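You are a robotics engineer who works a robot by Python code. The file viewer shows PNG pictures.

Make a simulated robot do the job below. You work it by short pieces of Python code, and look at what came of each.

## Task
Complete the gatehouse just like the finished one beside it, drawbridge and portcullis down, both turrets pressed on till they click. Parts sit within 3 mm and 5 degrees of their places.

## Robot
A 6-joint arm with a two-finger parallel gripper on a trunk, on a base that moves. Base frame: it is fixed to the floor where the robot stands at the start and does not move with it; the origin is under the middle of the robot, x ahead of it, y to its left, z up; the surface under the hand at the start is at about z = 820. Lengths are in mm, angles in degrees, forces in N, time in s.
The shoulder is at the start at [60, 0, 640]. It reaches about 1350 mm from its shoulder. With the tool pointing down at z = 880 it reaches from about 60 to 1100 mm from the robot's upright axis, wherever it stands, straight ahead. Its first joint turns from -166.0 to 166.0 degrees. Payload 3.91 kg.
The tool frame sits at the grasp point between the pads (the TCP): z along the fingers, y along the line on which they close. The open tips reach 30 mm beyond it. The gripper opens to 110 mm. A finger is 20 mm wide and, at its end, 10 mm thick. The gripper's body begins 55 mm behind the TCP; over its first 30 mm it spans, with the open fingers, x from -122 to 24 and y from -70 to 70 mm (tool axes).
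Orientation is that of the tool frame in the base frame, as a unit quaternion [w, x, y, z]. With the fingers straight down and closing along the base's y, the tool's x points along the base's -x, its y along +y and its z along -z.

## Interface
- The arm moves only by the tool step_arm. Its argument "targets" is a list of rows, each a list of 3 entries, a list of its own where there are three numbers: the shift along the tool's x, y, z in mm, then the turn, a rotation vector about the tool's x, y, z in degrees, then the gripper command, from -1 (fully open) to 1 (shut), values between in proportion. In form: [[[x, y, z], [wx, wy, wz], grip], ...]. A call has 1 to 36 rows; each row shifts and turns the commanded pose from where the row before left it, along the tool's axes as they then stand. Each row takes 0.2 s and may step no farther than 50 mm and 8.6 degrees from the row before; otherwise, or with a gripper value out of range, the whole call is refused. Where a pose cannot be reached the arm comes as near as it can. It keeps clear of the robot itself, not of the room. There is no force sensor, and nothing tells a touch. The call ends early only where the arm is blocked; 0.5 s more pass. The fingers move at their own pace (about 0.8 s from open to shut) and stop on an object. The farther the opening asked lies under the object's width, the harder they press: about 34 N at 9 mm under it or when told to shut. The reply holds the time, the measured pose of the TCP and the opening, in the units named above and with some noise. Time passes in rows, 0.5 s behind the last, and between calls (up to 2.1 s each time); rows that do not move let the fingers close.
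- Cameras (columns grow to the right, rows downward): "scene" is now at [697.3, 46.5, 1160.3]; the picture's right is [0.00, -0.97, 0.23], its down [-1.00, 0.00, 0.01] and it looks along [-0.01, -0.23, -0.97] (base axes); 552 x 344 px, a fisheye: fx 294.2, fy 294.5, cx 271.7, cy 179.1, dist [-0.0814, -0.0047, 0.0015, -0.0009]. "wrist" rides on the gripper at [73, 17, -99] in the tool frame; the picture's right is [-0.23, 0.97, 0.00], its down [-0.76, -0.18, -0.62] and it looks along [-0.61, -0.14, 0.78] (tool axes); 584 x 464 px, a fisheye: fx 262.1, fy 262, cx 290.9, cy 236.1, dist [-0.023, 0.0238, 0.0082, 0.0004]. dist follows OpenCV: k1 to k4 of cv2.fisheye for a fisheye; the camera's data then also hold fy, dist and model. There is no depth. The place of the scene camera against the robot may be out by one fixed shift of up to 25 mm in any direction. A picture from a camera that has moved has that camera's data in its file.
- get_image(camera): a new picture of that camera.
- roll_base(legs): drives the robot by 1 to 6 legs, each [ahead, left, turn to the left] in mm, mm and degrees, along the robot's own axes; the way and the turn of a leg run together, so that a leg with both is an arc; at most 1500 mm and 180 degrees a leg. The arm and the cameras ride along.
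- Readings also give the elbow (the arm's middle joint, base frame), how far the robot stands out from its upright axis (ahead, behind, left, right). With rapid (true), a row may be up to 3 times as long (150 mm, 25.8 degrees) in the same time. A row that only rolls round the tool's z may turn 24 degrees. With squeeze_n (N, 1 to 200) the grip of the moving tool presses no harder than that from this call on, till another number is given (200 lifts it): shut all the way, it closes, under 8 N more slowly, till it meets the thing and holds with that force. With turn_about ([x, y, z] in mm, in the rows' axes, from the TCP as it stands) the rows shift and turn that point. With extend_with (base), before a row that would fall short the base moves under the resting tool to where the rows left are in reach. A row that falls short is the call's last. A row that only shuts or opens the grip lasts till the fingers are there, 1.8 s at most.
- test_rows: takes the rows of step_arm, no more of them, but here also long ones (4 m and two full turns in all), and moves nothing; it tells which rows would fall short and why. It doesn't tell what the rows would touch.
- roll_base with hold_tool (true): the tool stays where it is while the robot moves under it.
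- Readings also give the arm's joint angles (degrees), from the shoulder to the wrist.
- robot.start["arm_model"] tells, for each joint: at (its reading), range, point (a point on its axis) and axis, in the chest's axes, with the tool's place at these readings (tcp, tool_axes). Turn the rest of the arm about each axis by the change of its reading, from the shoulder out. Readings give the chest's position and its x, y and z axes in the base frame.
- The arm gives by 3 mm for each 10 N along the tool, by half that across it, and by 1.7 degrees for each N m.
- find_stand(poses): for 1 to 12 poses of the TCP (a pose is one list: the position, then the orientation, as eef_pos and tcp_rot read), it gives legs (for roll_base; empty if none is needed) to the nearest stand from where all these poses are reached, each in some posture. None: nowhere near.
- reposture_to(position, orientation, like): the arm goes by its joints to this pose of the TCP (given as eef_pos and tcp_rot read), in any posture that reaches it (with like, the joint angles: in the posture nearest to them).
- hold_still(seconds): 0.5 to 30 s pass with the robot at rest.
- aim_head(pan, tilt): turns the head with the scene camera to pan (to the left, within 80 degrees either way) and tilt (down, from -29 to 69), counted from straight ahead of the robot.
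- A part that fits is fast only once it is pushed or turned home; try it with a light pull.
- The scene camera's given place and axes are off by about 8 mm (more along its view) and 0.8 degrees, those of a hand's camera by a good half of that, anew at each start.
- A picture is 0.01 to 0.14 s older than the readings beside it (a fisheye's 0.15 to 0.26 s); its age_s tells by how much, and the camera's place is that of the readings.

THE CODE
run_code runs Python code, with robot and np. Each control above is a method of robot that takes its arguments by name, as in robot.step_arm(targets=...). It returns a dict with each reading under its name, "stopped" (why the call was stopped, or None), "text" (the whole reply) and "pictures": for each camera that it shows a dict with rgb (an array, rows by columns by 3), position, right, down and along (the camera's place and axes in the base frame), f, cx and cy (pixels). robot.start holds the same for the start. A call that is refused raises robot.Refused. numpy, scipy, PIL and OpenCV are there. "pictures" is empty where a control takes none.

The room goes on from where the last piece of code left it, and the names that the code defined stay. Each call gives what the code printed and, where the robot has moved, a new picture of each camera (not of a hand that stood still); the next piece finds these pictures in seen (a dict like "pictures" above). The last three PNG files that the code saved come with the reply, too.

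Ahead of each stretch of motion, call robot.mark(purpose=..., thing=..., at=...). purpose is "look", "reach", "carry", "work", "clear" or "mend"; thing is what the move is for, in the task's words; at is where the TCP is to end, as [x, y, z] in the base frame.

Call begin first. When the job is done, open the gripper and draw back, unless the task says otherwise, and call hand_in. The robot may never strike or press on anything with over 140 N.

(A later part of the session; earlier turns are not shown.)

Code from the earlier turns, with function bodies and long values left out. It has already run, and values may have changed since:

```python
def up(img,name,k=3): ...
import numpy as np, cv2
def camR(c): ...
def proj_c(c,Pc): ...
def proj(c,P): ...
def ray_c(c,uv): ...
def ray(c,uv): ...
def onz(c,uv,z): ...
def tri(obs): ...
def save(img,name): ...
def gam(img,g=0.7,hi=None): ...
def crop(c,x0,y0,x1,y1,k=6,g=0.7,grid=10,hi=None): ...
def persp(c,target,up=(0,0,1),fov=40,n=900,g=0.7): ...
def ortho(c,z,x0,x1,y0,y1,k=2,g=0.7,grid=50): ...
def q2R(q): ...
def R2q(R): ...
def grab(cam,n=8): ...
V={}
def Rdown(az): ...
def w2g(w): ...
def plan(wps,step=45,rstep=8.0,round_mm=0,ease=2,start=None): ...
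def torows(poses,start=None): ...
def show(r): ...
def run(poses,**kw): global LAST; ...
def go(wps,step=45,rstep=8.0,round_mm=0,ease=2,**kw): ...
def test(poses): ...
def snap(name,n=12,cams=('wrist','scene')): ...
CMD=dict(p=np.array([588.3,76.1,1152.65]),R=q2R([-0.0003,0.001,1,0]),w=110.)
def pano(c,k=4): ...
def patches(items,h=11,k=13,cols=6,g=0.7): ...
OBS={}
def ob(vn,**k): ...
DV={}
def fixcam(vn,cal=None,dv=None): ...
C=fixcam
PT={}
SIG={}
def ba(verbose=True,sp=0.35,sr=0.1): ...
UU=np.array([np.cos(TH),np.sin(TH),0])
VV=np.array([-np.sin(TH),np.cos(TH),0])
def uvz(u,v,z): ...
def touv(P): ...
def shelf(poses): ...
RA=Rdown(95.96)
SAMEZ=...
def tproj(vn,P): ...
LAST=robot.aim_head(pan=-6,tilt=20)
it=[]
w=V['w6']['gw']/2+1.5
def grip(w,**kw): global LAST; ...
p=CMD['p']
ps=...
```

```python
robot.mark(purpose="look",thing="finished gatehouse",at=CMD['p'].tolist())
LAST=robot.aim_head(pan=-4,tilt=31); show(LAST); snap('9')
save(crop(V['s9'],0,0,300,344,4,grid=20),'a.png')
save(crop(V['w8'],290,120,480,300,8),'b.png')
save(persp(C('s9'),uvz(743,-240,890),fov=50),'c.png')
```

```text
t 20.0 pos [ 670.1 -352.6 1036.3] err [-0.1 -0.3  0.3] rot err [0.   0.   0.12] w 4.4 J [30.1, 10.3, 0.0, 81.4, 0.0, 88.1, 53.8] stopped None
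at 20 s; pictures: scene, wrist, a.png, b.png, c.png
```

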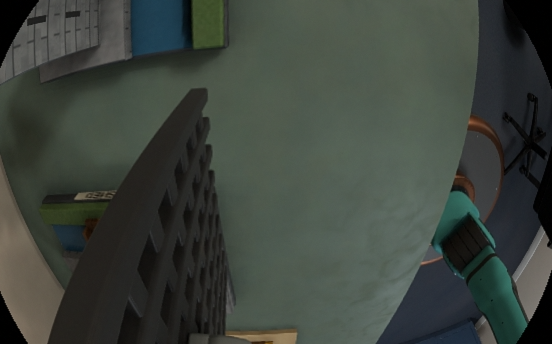

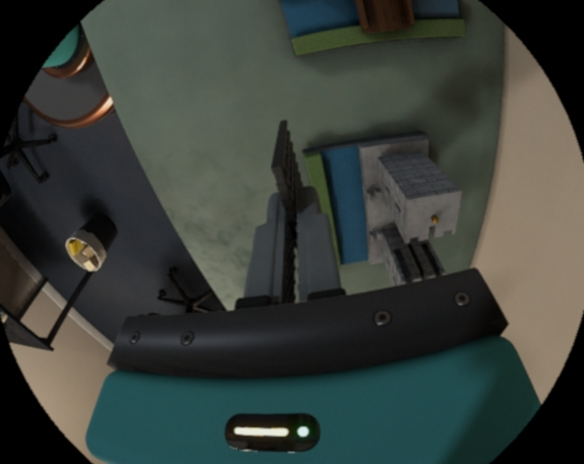

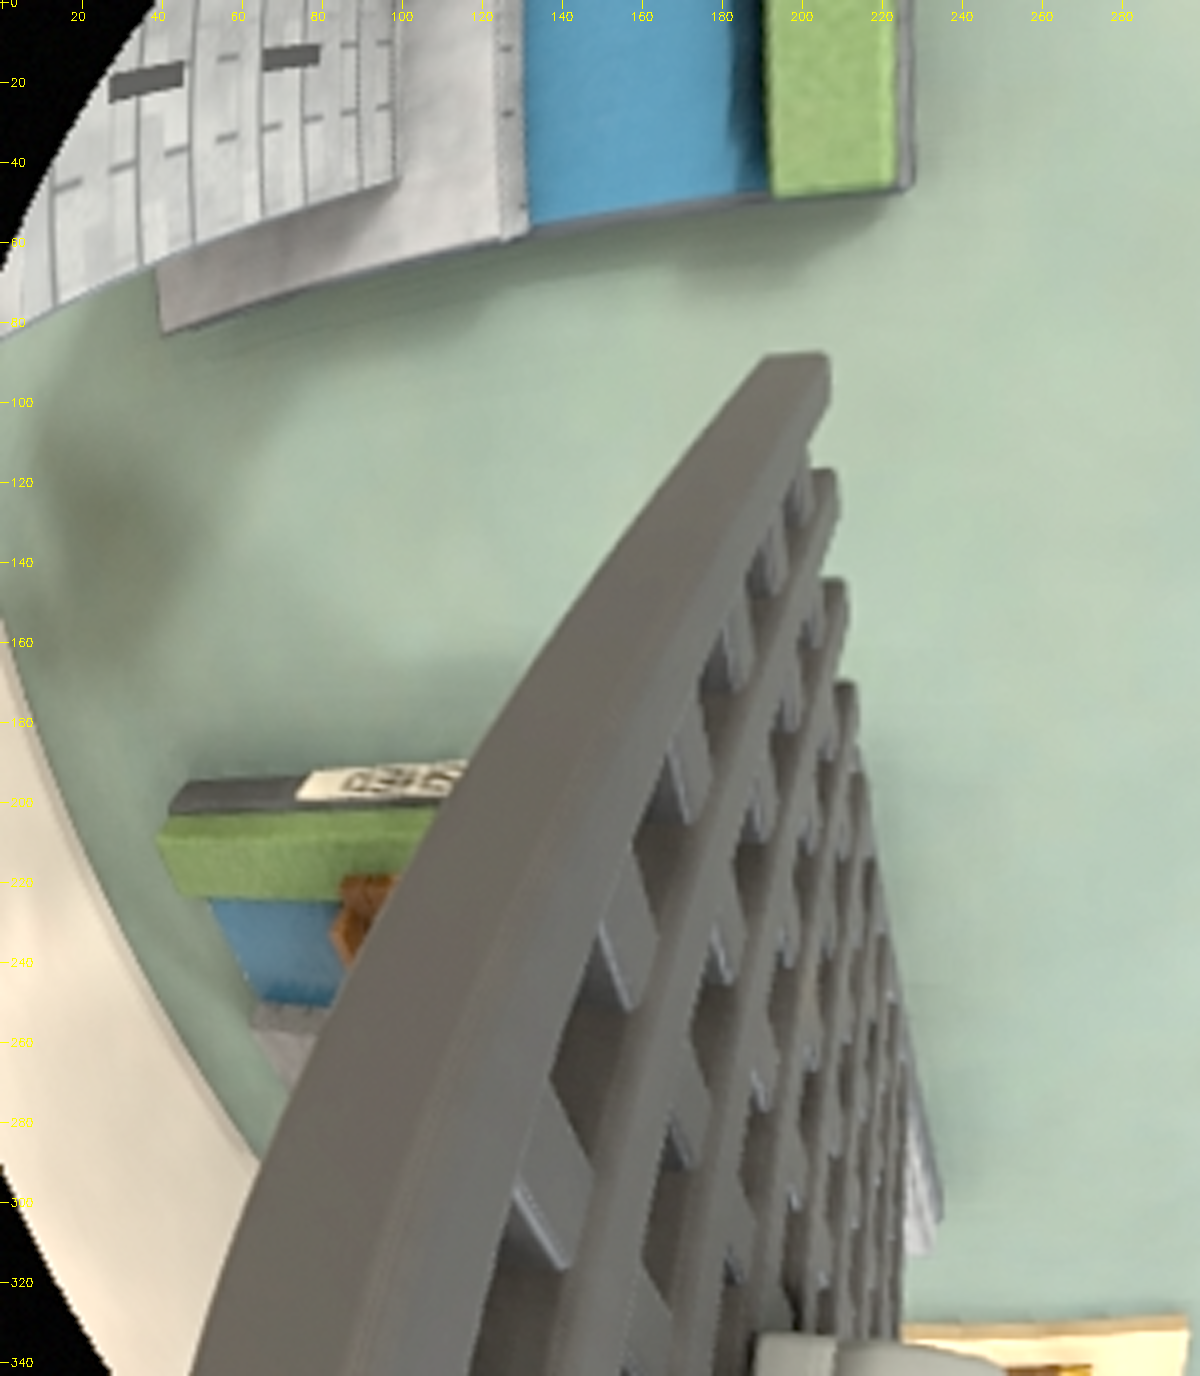

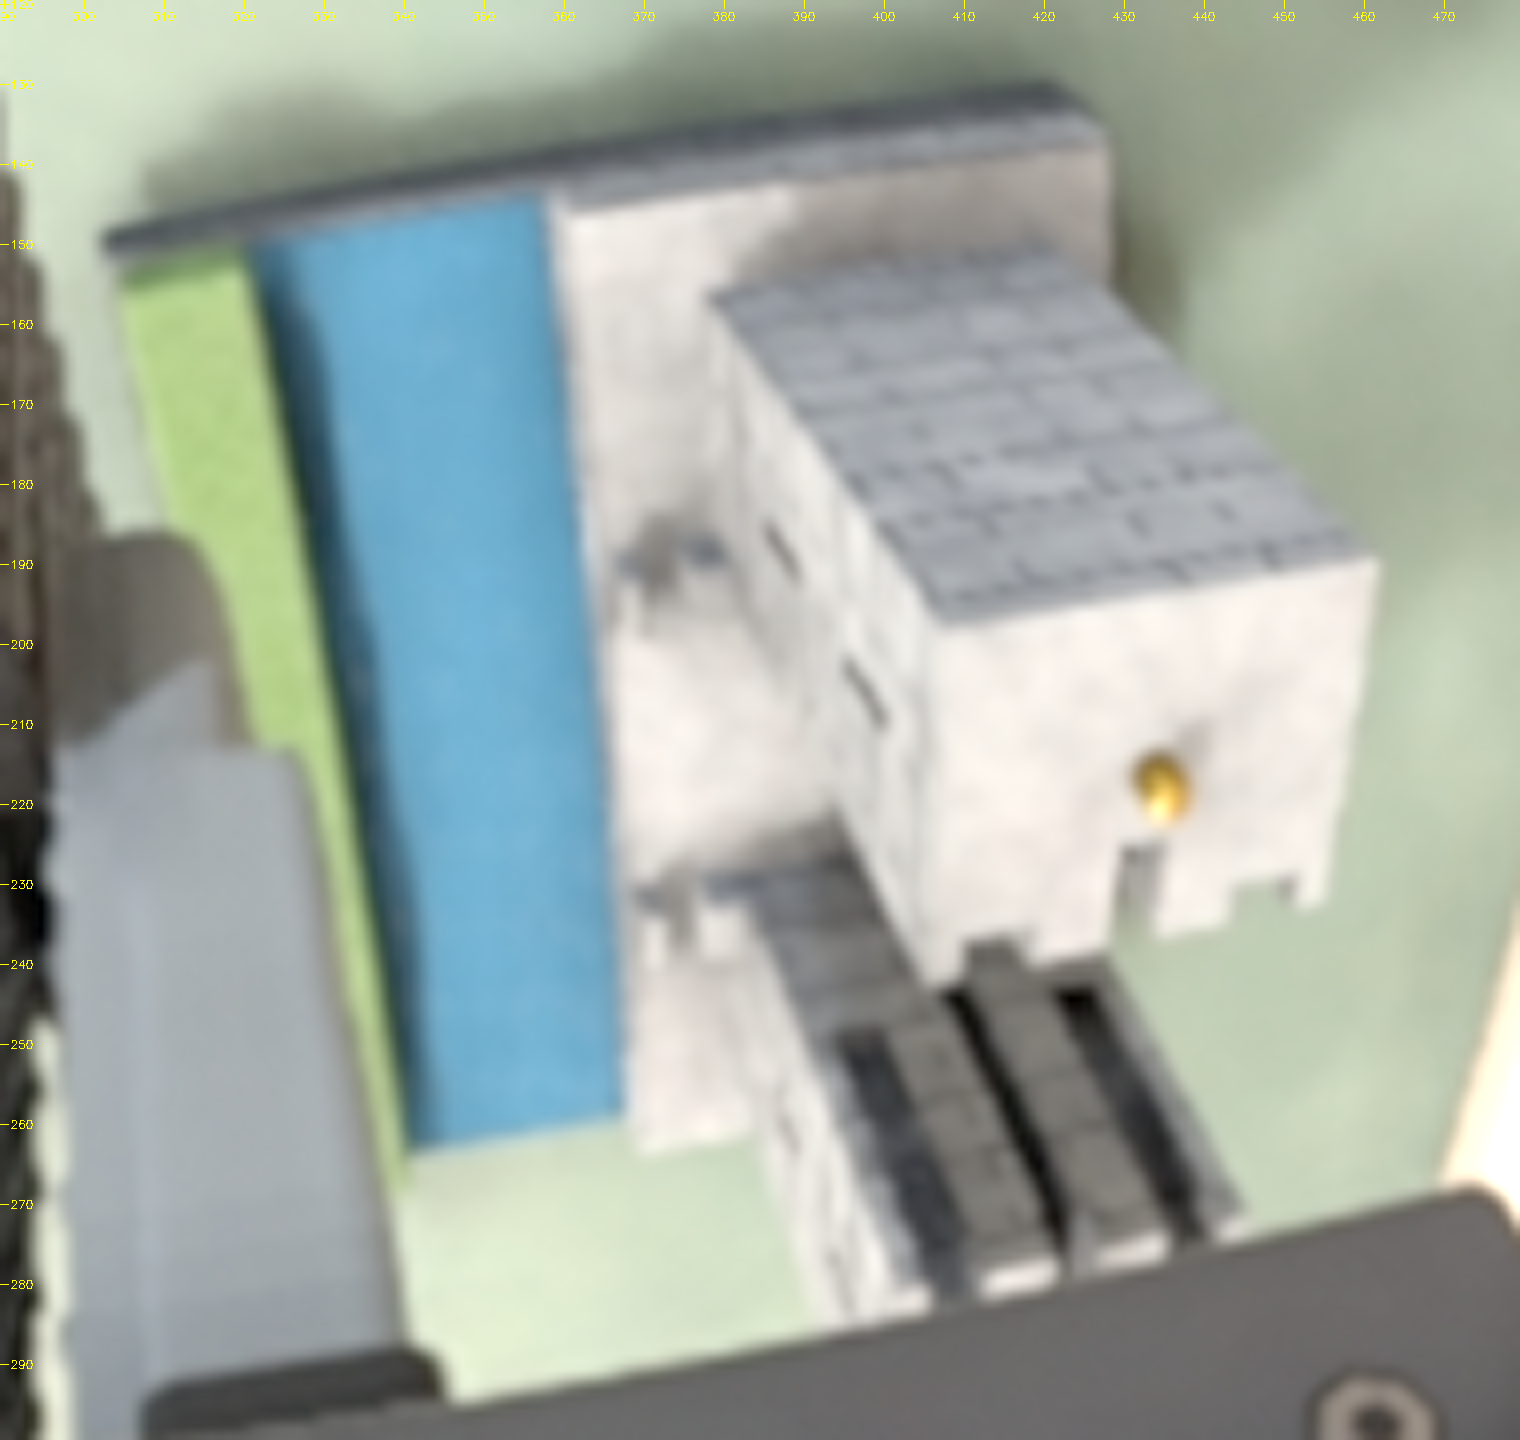

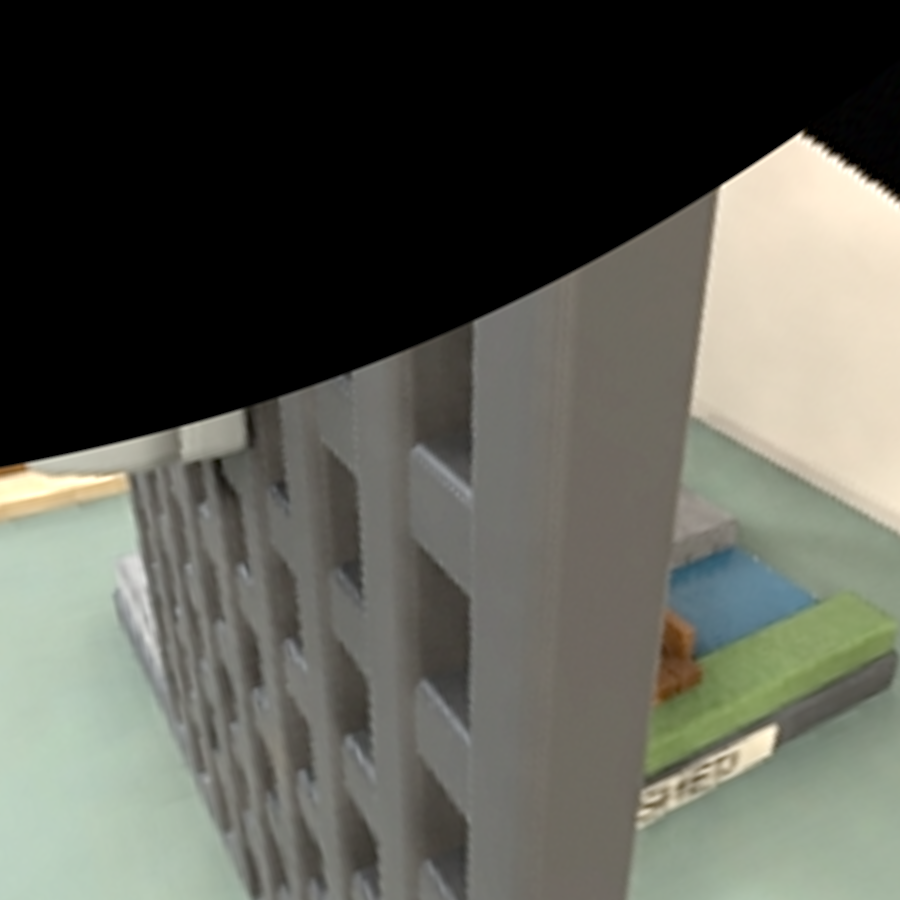

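```python
ob('w8',Lof=(407.75,197.5),Lor=(462,189.4),pegL=(434.9,219.5),Lofb=(377.6,156.1),bsLf=(302,148.5),bsLr=(420.8,129.5),gLf=(304.6,155.8),gLr=(319.9,153.3))
ob('s8',Lofb=(83.5,130),gLf=(202.5,142.5),gLr=(175,143.3))
ob('s9',Lofb=(99,44.8),gLf=(221.5,47),gLr=(192.8,49.3))
SIG.update(pegL=.7,pegR=.7)
ba(False)
for n in('Lof','Lor','Rof','Ror','pegL','pegR','Lofb','gLf','gLr','bsLf','b1','pTL'): print(n,np.round(touv(PT[n]),1))
ctr=touv((PT['Lof']+PT['Lor']+PT['Rof']+PT['Ror'])/4); print(ctr)
robot.mark(purpose="carry",thing="portcullis",at=uvz(ctr[0],ctr[1],1040).tolist())
ps=plan([(uvz(660,-520,1040),RA,0),(uvz(700,ctr[1],1040),RA,0)],step=40,round_mm=15); print(shelf(ps))
run(ps); snap('10')
save(crop(V['w10'],250,40,480,310,5,grid=20),'a.png'); save(crop(V['s10'],0,0,300,344,4,grid=20),'b.png')
```

```text
chi2 197.3 dof 316
w [-0.66 -0.51 -1.47 -0.2  -0.55 -0.06] +- [0.65 2.2  2.77 0.1  0.1  0.08]
s [ 2.17 -2.32  7.19 -0.09 -0.03 -0.11] +- [0.62 1.22 0.56 0.08 0.08 0.07]
sb [ -1.52 -10.57  -3.89] +- [0.57 0.62 8.6 ]
st [ 0.04 -0.9   2.89] +- [1.37 0.71 8.59]
Lof [ 719.6 -471.9  948.6]
Lor [ 776.5 -472.6  948.6]
Rof [ 719.8 -635.1  948.6]
Ror [ 777.1 -634.7  948.7]
pegL [ 746.8 -497.5  954.2]
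pegR [ 747.2 -609.4  954.2]
Lofb [ 719.  -472.1  851.6]
gLf [ 633.6 -456.8  848.6]
gLr [ 651.8 -457.   848.5]
bsLf [ 631.7 -455.6  823.8]
b1 [833.7 -97.1 831.7]
pTL [779.1 116.7 913.3]
[ 748.25175328 -553.57948189  948.64014445]
67.2
t 21.8 pos [ 751.8 -479.7 1039.8] err [-1.9 -1.8 -0.2] rot err [0.   0.   0.04] w 4.4 J [34.8, 25.3, 0.0, 59.9, 0.0, 94.6, 49.2] stopped None
at 22 s; pictures: scene, wrist, a.png, b.png
```

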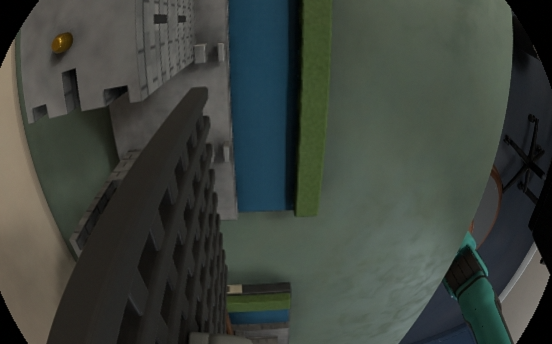

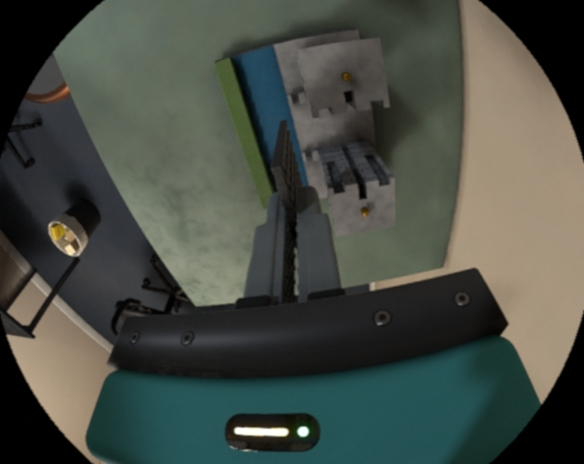

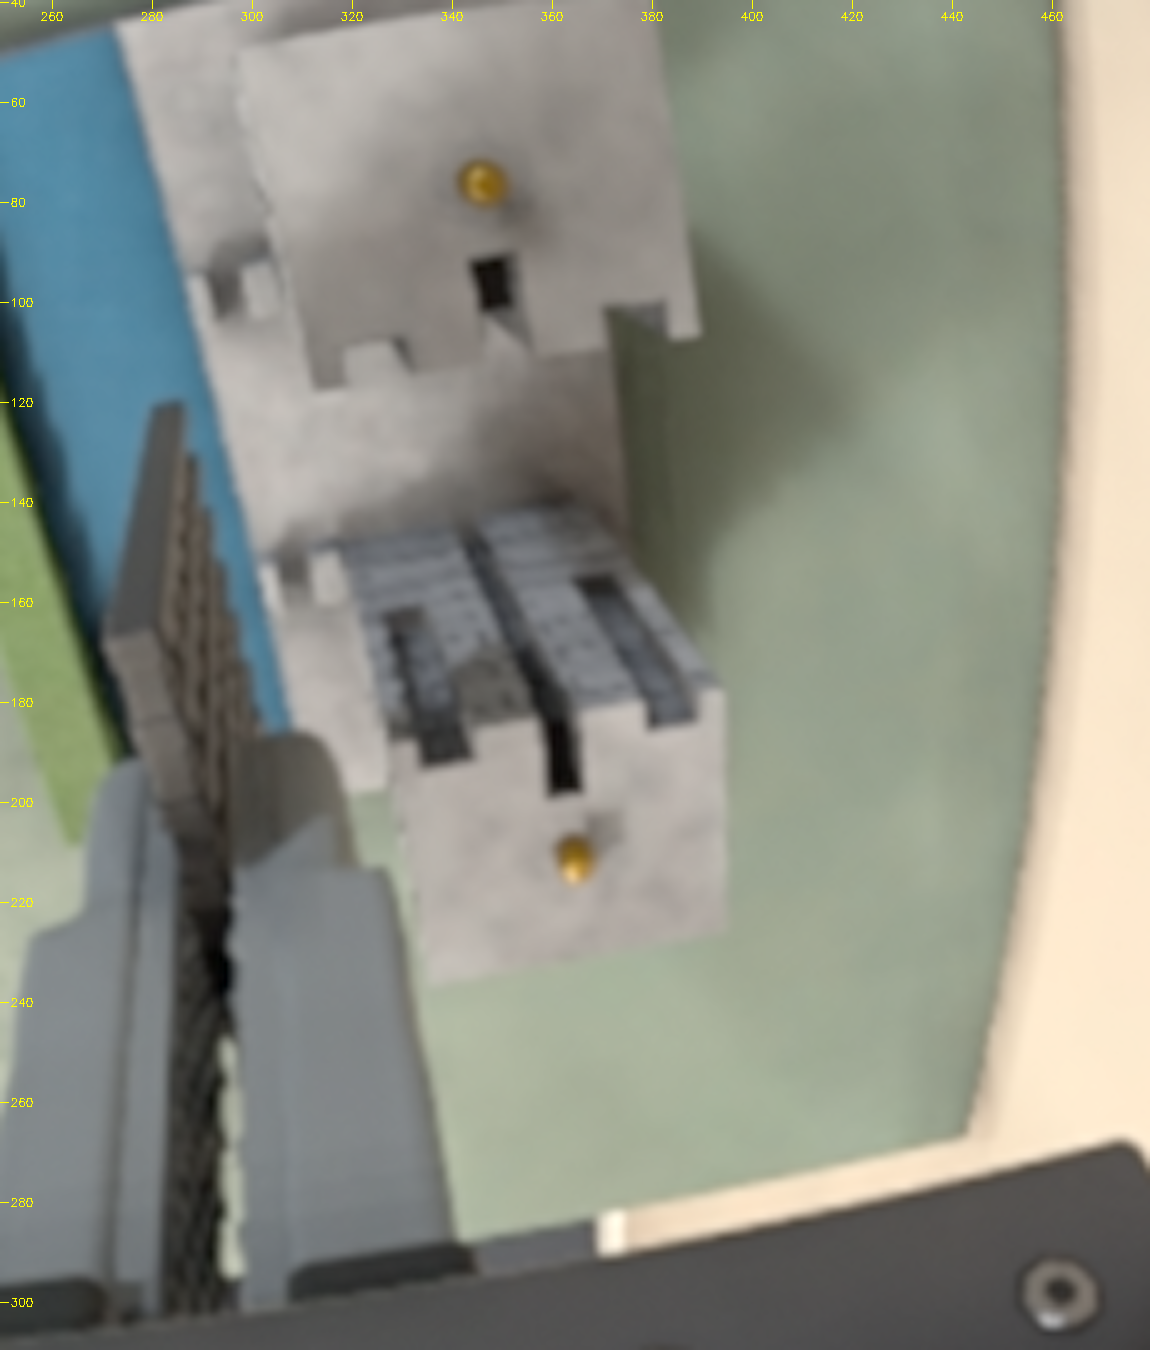

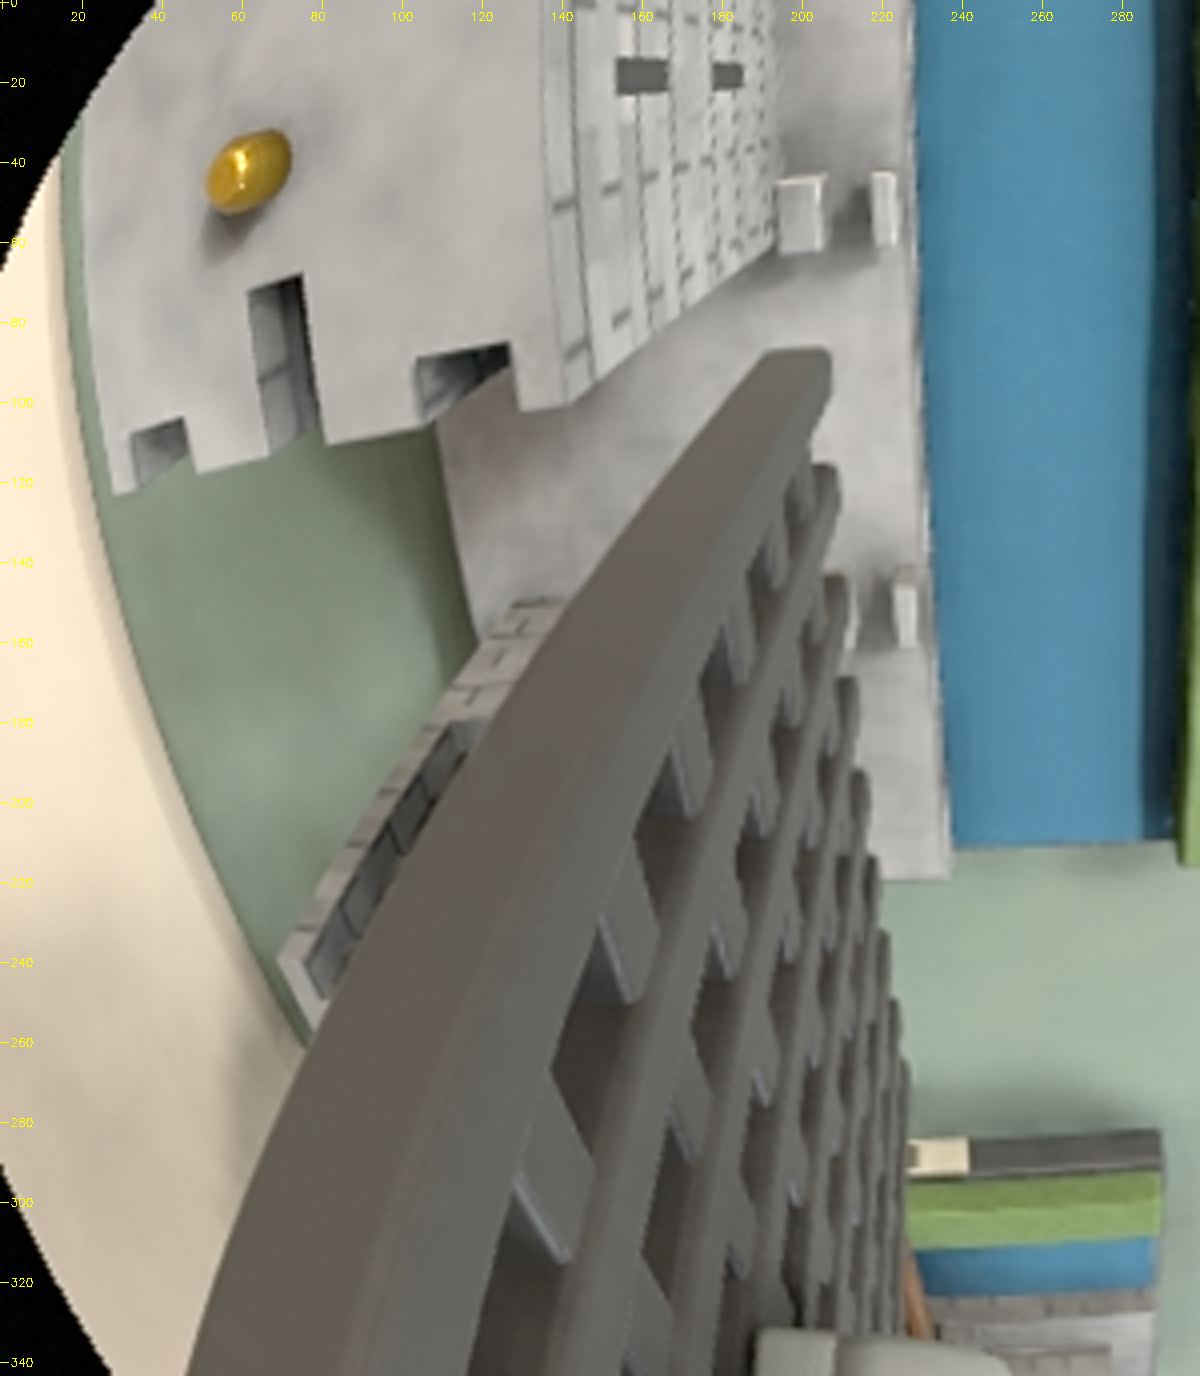

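```python
save(crop(V['w10'],285,25,400,130,12),'a.png'); save(crop(V['w10'],295,135,405,245,12),'b.png'); save(crop(V['s10'],15,20,155,135,10),'c.png')
```

```text
at 22 s; pictures: a.png, b.png, c.png
```

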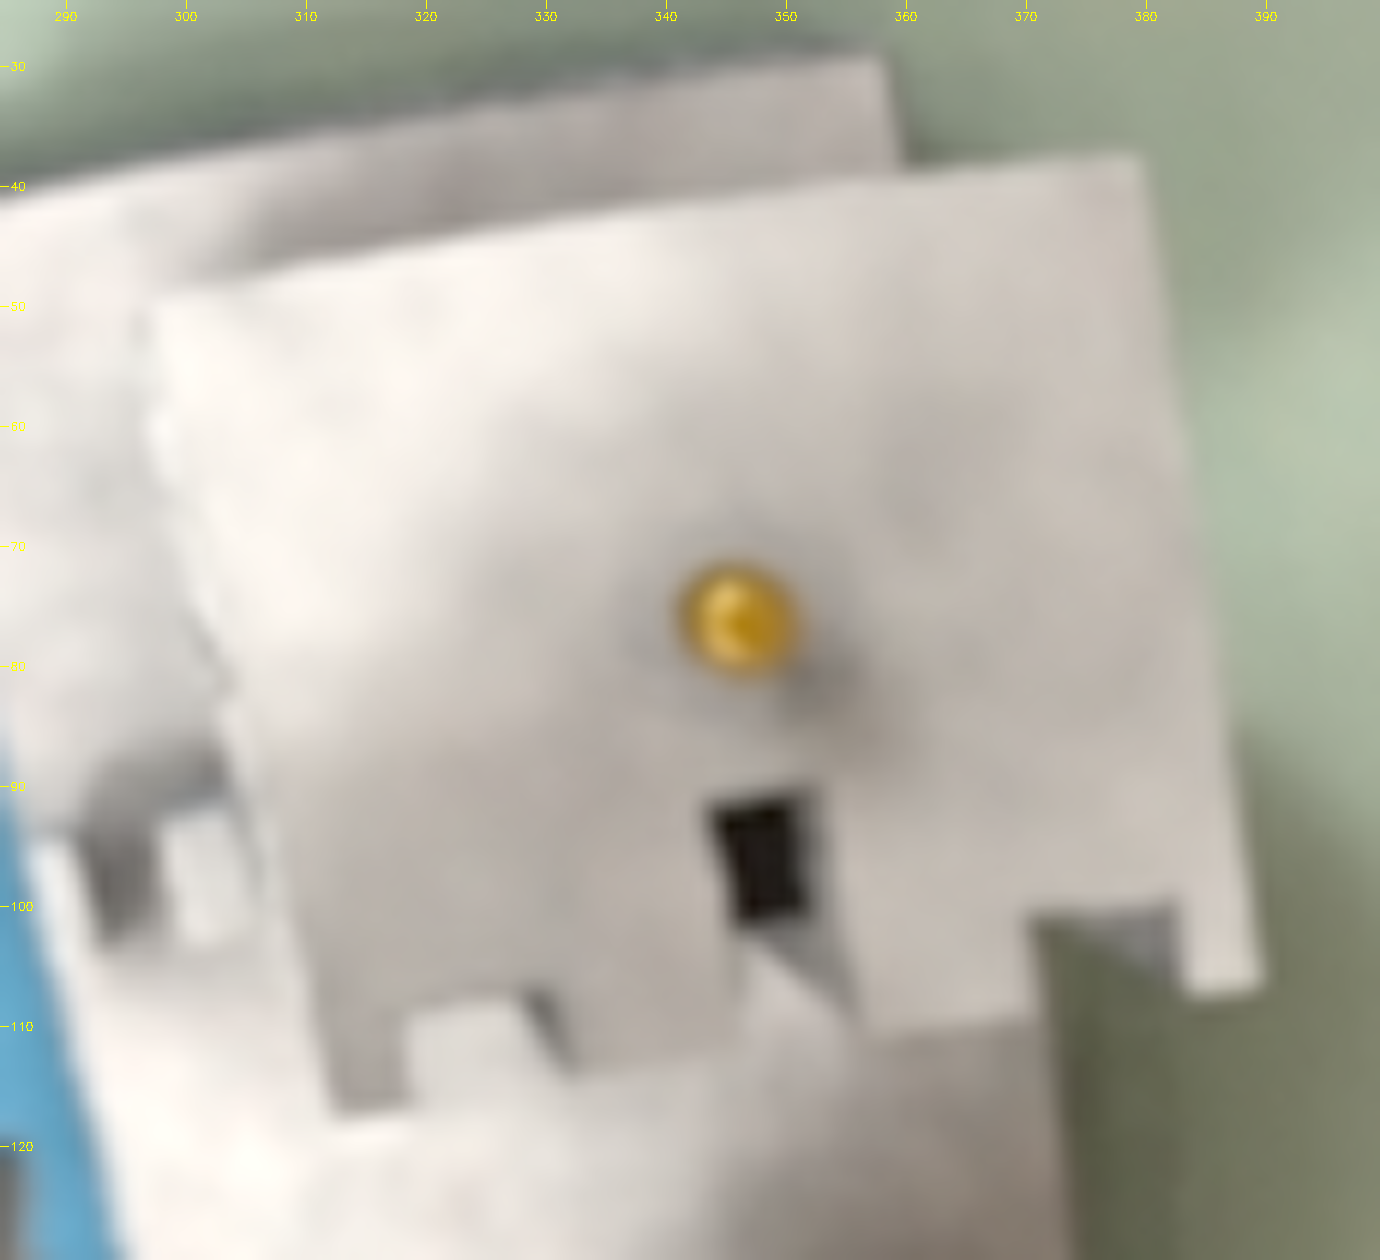

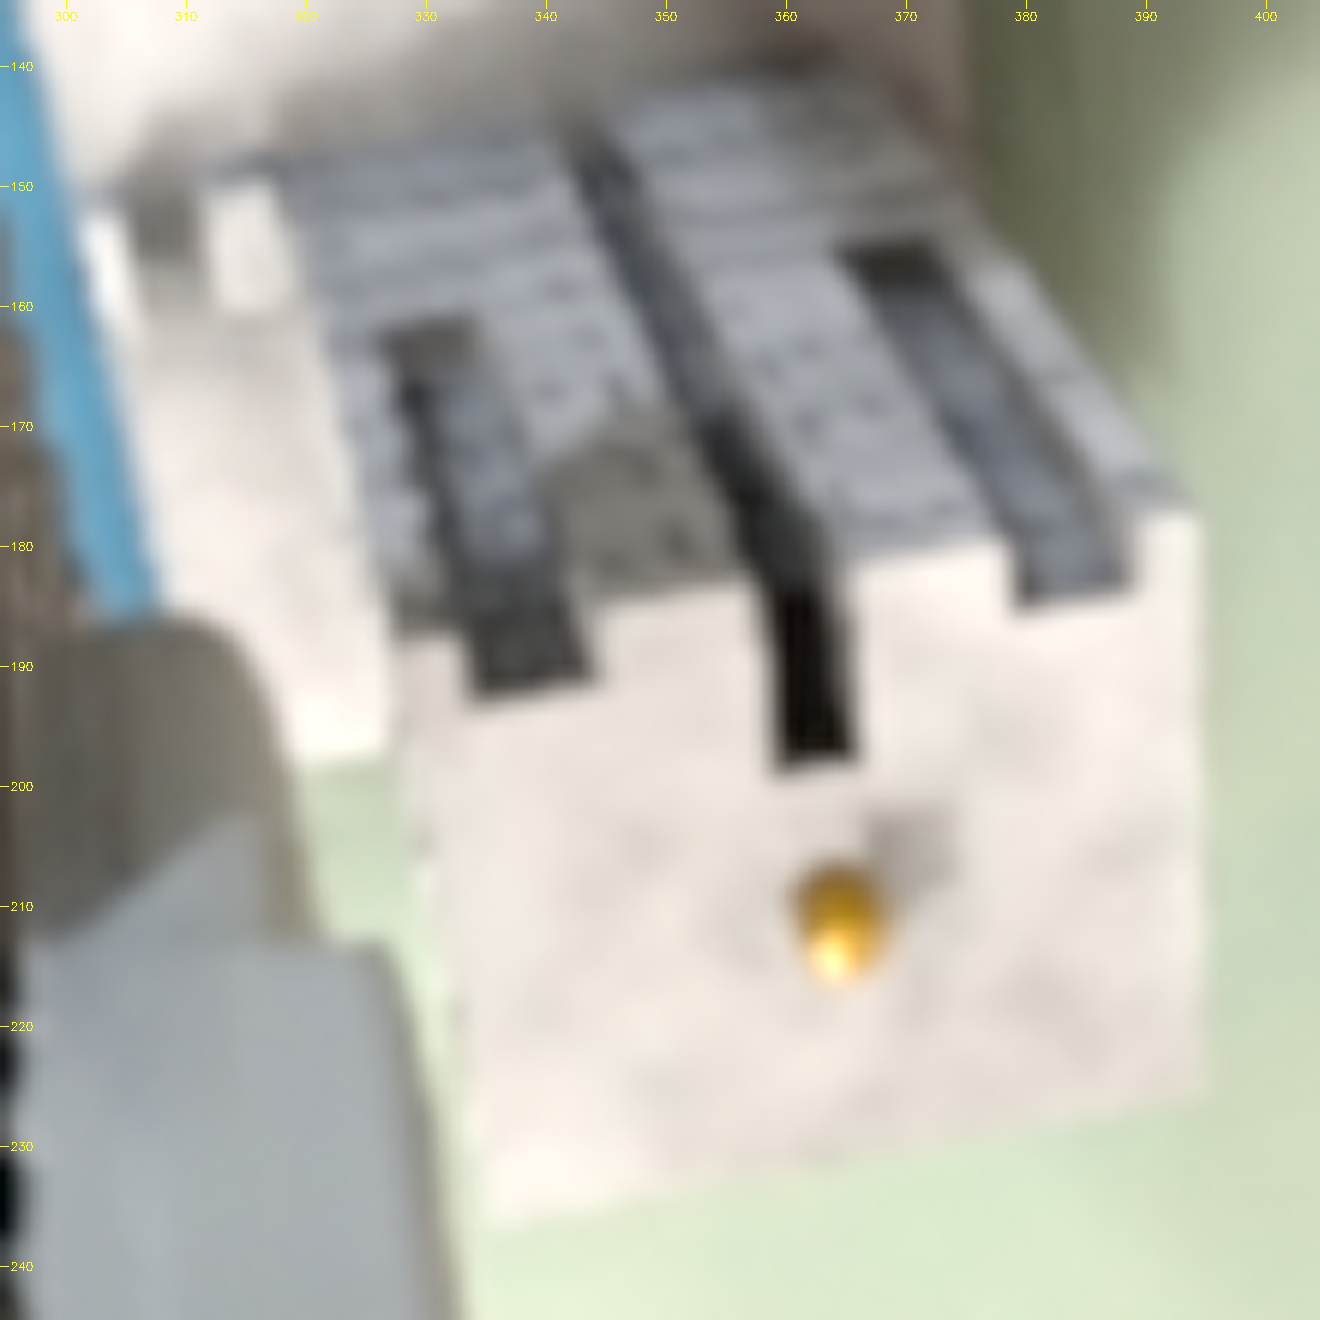

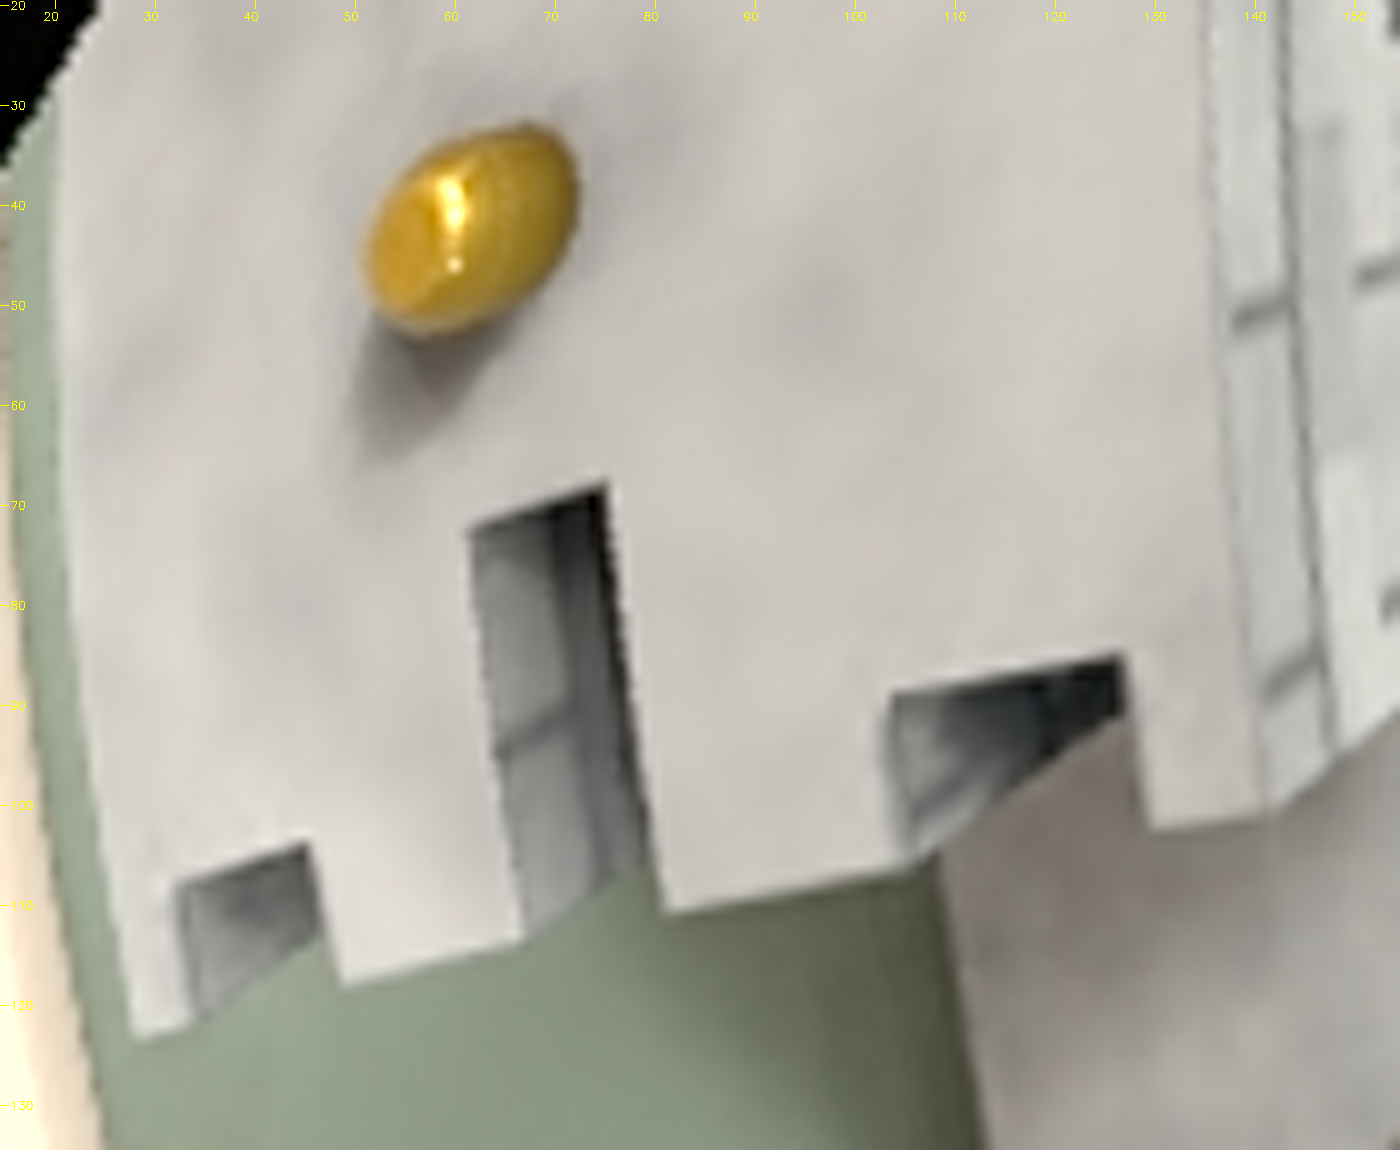

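```python
def obc(vn,x0,y0,sc,**k): ob(vn,**{n:(x0+X/sc-.5,y0+Y/sc-.5) for n,(X,Y) in k.items()})
obc('w10',285,25,12,Lor=(1143,153),Lof=(157,298),Li0=(333,1120),Lf1m=(420,1108),Lf1e=(402,1010),Lf2e=(558,985),Lf2m=(582,1078),Lm1e=(702,802),Lm2e=(821,782),Lm2m=(864,1037),Lr1e=(1024,912),Lr2e=(1178,895),Lr2m=(1190,1001),Li9=(1265,991),pegL=(746,624))
obc('w10',295,135,12,Ri0=(390,641),Rf1m=(462,634),Rf1e=(471,708),Rf2e=(602,688),Rf2m=(589,606),Rm1m=(760,579),Rm1e=(773,779),Rm2e=(860,766),Rm2m=(846,562),Rr1m=(1006,540),Rr1e=(1012,614),Rr2e=(1139,596),Rr2m=(1136,519),Ri9=(1199,511),Ror=(1203,1103),Rof=(487,1226),pegR=(840,945))
obc('s10',15,20,10,Ri0=(1268,815),Rf1m=(1150,831),Rf1e=(1126,650),Rf2e=(884,692),Rf2m=(898,866),Rm1m=(664,914),Rm1e=(607,480),Rm2e=(466,528),Rm2m=(524,942),Rr1m=(343,987),Rr1e=(309,840),Rr2e=(173,885),Rr2m=(190,1026),Ri9=(133,1041),pegR=(405,255))
obc('w8',290,120,8,Li0=(927,987),Lf1e=(962,944),Lf2e=(1030,932),Lm1e=(1121,846),Lm2e=(1166,840),Lm2m=(1155,940),Lr1e=(1232,887),Lr2e=(1298,876),Li9=(1327,906))
TOP=sorted({n for v,n in OBS if n[0] in'LR' and n!='Lofb'})
SAMEZ[2]=(TOP,.15)
ba(False)
zt=np.mean([PT[n][2] for n in TOP if n in PT]); print('ztop',zt)
for n in TOP+['pegL','pegR']:
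    print(n,np.round(touv(PT[n]),2) if n in PT else '',{v:np.round(touv(onz(C(v),uv,zt))[:2],2).tolist() for (v,m),uv in OBS.items() if m==n and v in('w10','s10','w8')})
for v in('w8','s8','s9','w10','s10'): print(v,np.round(DV[v],2))
save(np.hstack([crop(V['w10'],262,110,312,200,10),crop(V['s10'],170,78,230,168,10),crop(V['s8'],150,225,210,315,10)]),'a.png')
```

```text
chi2 250.7 dof 376
w [-0.08 -0.53 -1.49 -0.26 -0.6  -0.13] +- [0.55 2.19 2.75 0.1  0.08 0.07]
s [ 2.46 -2.96  7.03 -0.09  0.04 -0.08] +- [0.6  1.02 0.54 0.08 0.07 0.07]
sb [ -1.35 -10.85  -3.47] +- [0.54 0.59 8.59]
st [ 0.53 -0.26  3.01] +- [1.17 0.68 8.59]
ztop 949.4278517574467
Lf1e [ 724.03 -518.87  949.44] {'w10': [724.15, -518.72], 'w8': [723.87, -519.28]}
Lf1m  {'w10': [724.0, -525.06]}
Lf2e [ 733.49 -519.06  949.44] {'w10': [733.65, -518.89], 'w8': [733.23, -519.49]}
Lf2m  {'w10': [734.03, -524.97]}
Li0 [ 718.88 -524.85  949.46] {'w10': [718.69, -524.78], 'w8': [719.48, -525.34]}
Li9 [ 777.76 -525.39  949.43] {'w10': [777.64, -525.45], 'w8': [778.06, -525.34]}
Lm1e [ 744.41 -508.82  949.42] {'w10': [744.2, -509.01], 'w8': [744.84, -508.42]}
Lm2e [ 751.42 -508.85  949.42] {'w10': [751.49, -508.83], 'w8': [751.25, -508.84]}
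Lm2m [ 751.66 -525.14  949.43] {'w10': [751.63, -525.17], 'w8': [751.72, -525.07]}
Lof [ 719.74 -472.76  949.38] {'w8': [719.78, -472.2], 'w10': [719.59, -473.11]}
Lor [ 776.89 -472.83  949.46] {'w8': [777.1, -472.97], 'w10': [777.09, -472.71]}
Lr1e [ 762.59 -518.66  949.43] {'w10': [762.72, -518.6], 'w8': [762.25, -518.68]}
Lr2e [ 772.53 -518.79  949.44] {'w10': [772.64, -518.67], 'w8': [772.37, -519.08]}
Lr2m  {'w10': [772.63, -525.56]}
Rf1e [ 723.76 -591.48  949.41] {'w10': [723.95, -591.45], 's10': [723.72, -591.49]}
Rf1m [ 723.75 -585.34  949.42] {'w10': [724.19, -585.5], 's10': [723.67, -585.32]}
Rf2e [ 733.32 -591.6   949.44] {'w10': [733.28, -591.7], 's10': [733.34, -591.58]}
Rf2m [ 733.7  -585.43  949.43] {'w10': [733.19, -585.08], 's10': [733.8, -585.47]}
Ri0 [ 719.29 -585.29  949.41] {'w10': [719.21, -585.03], 's10': [719.29, -585.32]}
Ri9 [ 777.54 -585.34  949.45] {'w10': [777.53, -585.47], 's10': [777.57, -585.31]}
Rm1e [ 744.56 -601.48  949.42] {'w10': [744.72, -601.57], 's10': [744.51, -601.46]}
Rm1m [ 744.77 -585.29  949.38] {'w10': [745.3, -585.26], 's10': [744.59, -585.3]}
Rm2e [ 751.62 -601.39  949.5 ] {'w10': [751.2, -601.73], 's10': [751.8, -601.36]}
Rm2m [ 751.77 -585.31  949.43] {'w10': [751.49, -585.06], 's10': [751.86, -585.35]}
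Rof [ 719.35 -637.66  949.42] {'w10': [718.93, -637.75]}
Ror [ 777.61 -638.09  949.42] {'w10': [777.6, -638.26]}
Rr1e [ 763.13 -591.39  949.41] {'w10': [763.22, -591.33], 's10': [763.06, -591.4]}
Rr1m [ 762.78 -585.26  949.4 ] {'w10': [763.12, -585.38], 's10': [762.61, -585.24]}
Rr2e [ 772.61 -591.35  949.43] {'w10': [772.78, -591.53], 's10': [772.52, -591.31]}
Rr2m [ 772.99 -585.28  949.46] {'w10': [772.78, -585.34], 's10': [773.18, -585.27]}
pegL [ 747.23 -497.71  955.79] {'w8': [750.1, -502.49], 'w10': [748.7, -498.54]}
pegR [ 748.28 -612.04  956.01] {'w10': [748.61, -617.0], 's10': [754.09, -612.63]}
w8 [ 0.21 -0.19  0.02 -0.07 -0.1   0.02]
s8 [-0.08  0.03 -0.04  0.01  0.03  0.  ]
s9 [ 0.08  0.04  0.02  0.01 -0.02  0.01]
w10 [-0.02  0.27 -0.26  0.11  0.04  0.09]
s10 [-0.04 -0.12 -0.09 -0.01  0.02 -0.04]
at 22 s; pictures: a.png
```

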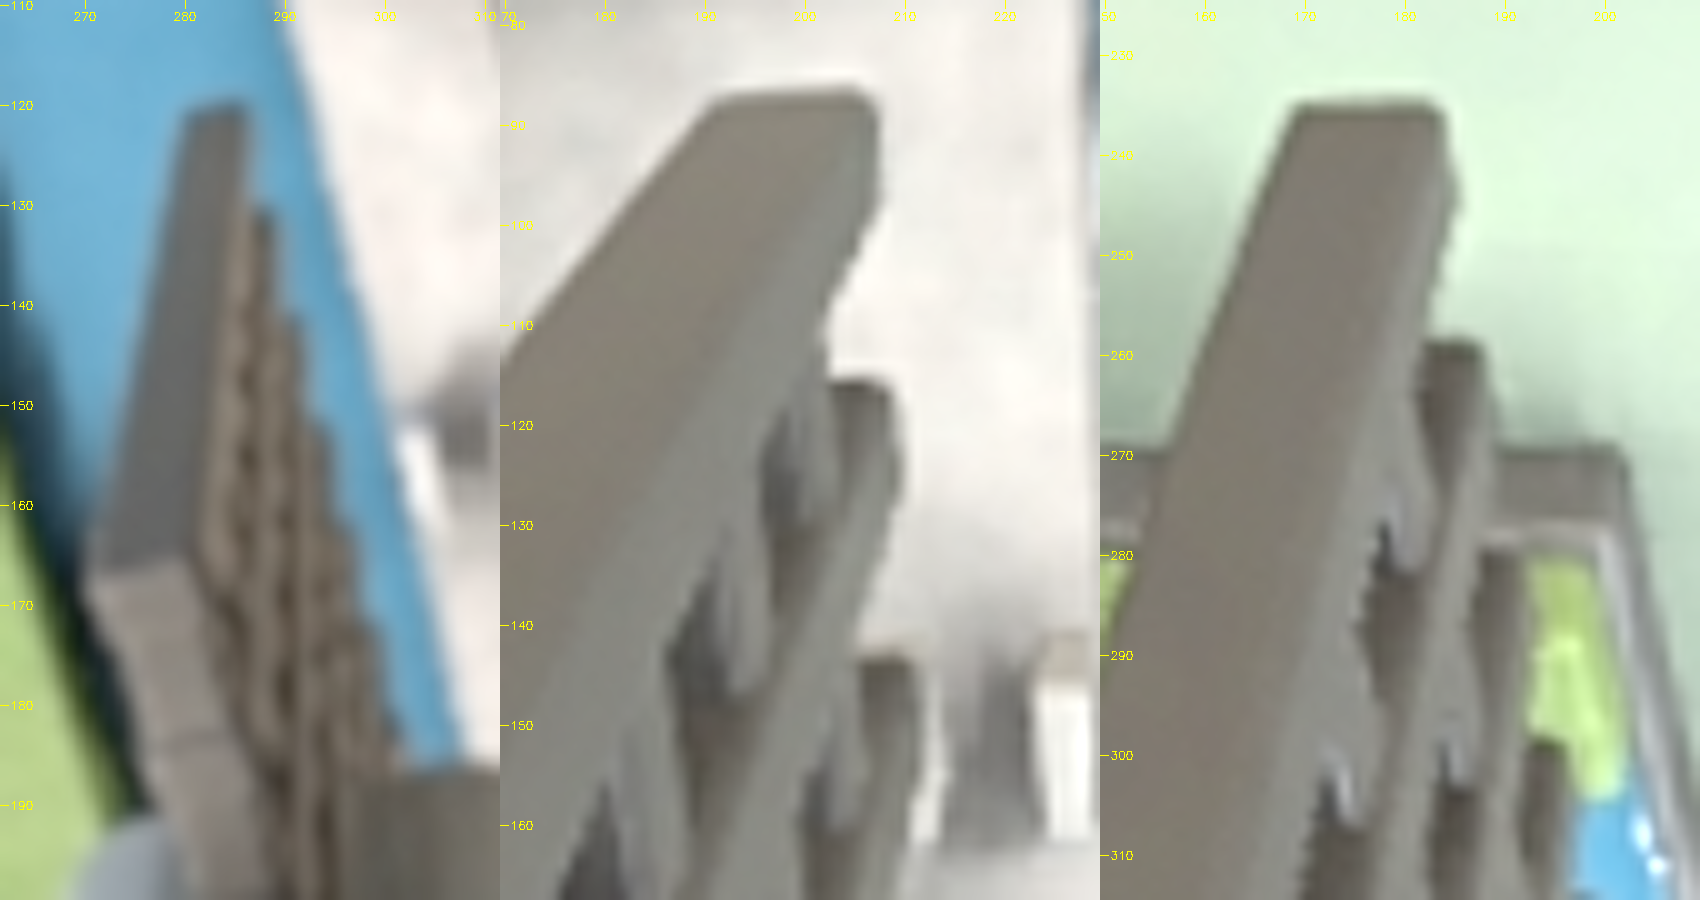

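```python
def intool(vn,uv,axis,val):
    c=C(vn); o=c['Rt'].T@(c['position']-c['tcp']); d=c['Rt'].T@ray(c,uv); return o+d*(val-o[axis])/d[axis]
zb=np.mean([PT[n][2] for n in('b1','b2','b3','b4')]); print('board',zb,'floor',PT['Lofb'][2],touv(PT['pTL']),touv(PT['pTR']),touv(V['w7']['tcp']))
h=V['w7']['tcp'][2]-zb; print(h)
print('L bottom',[np.round(intool('w10',uv,2,h),2) for uv in((280,120.5),(286.3,119.6))])
print('L top',[np.round(intool('w10',uv,2,V['w7']['tcp'][2]-PT['pTL'][2]),2) for uv in((270.2,166.8),(280.3,165.2))])
print('R bottom s10',[np.round(intool('s10',uv,2,h),2) for uv in((190.3,87.2),(207,86.3))])
print('R bottom s8',[np.round(intool('s8',uv,2,h),2) for uv in((168.8,234.7),(183.6,234.3))])
print('R bottom s7',[np.round(intool('s7',uv,2,h),2) for uv in((167.6,234.7),(182.3,234.3))])
print(touv(V['w10']['tcp']),touv(CMD['p']))
```

```text
board 832.1490944972157 floor 852.3961068887141 [779.44903544 116.43631966 913.45301933] [779.5562319   48.04432119 913.55506637] [777.92046313  82.97380938 914.1       ]
81.95090550278428
L bottom [array([35.37, -1.54, 81.95]), array([34.98,  2.85, 81.95])]
L top [array([34.79, -1.93,  0.65]), array([34.5 ,  2.33,  0.65])]
R bottom s10 [array([-34.7 ,   2.84,  81.95]), array([-34.57,  -1.8 ,  81.95])]
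R bottom s8 [array([-33.94,   2.45,  81.95]), array([-34.06,  -2.14,  81.95])]
R bottom s7 [array([-34.6 ,   3.04,  81.95]), array([-34.72,  -1.44,  81.95])]
[ 697.92700861 -555.16954225 1039.8       ] [ 700.         -553.57948189 1040.        ]
at 22 s; pictures: none, as the robot has not moved
```

```python
U0,V0,ZT=748.15,-555.2,949.4
robot.mark(purpose="carry",thing="portcullis",at=uvz(747.65,-555.5,934.5).tolist())
go([(uvz(744,-554.1,1039),RA,0),(uvz(749.4,-554.1,1034.5),RA,0)],step=22,round_mm=2)
snap('11'); print(touv(V['w11']['tcp']))
def orthouv(c,z,u0,u1,v0,v1,k=10,g=0.7,lines=()):
    us=u1-(np.arange(int((u1-u0)*k))+.5)/k; vs=v1-(np.arange(int((v1-v0)*k))+.5)/k
    Vv,Uu=np.meshgrid(vs,us); P=Uu[...,None]*UU+Vv[...,None]*VV+np.array([0,0,z])
    m=proj(c,P).astype(np.float32)
    im=np.ascontiguousarray(gam(cv2.remap(np.asarray(c['rgb'],np.float32),m[...,0],m[...,1],cv2.INTER_CUBIC),g).astype(np.uint8))
    st=5 if k>=8 else 10
    for u in np.arange(np.ceil(u0/st)*st,u1,st): r=int((u1-u)*k); cv2.line(im,(0,r),(8,r),(255,255,0)); cv2.putText(im,'%d'%u,(10,r+4),0,0.38,(255,255,0))
    for v in np.arange(np.ceil(v0/st)*st,v1,st): r=int((v1-v)*k); cv2.line(im,(r,0),(r,8),(255,255,0)); cv2.putText(im,'%d'%v,(r-16,20),0,0.38,(255,255,0))
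    for L in lines:
        q=np.array([[(v1-v)*k-.5,(u1-u)*k-.5] for u,v in L]); cv2.polylines(im,[np.round(q*8).astype(np.int32)],False,(0,255,255),1,cv2.LINE_AA,3)
    return im
def outline(s):
    a=[(-29.2,82.6),(-29.2,30.1),(-24.3,30.1),(-24.3,36.3),(-14.65,36.3),(-14.65,30.1),(-3.55,30.1),(-3.55,46.3),(3.55,46.3),(3.55,30.1),(14.65,30.1),(14.65,36.3),(24.4,36.3),(24.4,30.1),(29.3,30.1),(29.3,82.6),(-29.2,82.6)]
    return [(U0+du,V0+s*dv) for du,dv in a]
OL=[outline(1),outline(-1)]
save(np.vstack([orthouv(C(k),ZT,715,782,-620,-490,10,lines=OL) for k in('w11','s11')]),'a.png')
```

```text
t 23.4 pos [ 802.4 -474.9 1033.4] err [-0.5 -1.6 -1.1] rot err [0.   0.   0.12] w 4.4 J [32.7, 30.2, 0.0, 52.5, 0.0, 97.0, 51.3] stopped None
[ 748.7519006  -555.64949505 1033.4       ]
at 23 s; pictures: scene, wrist, a.png
```

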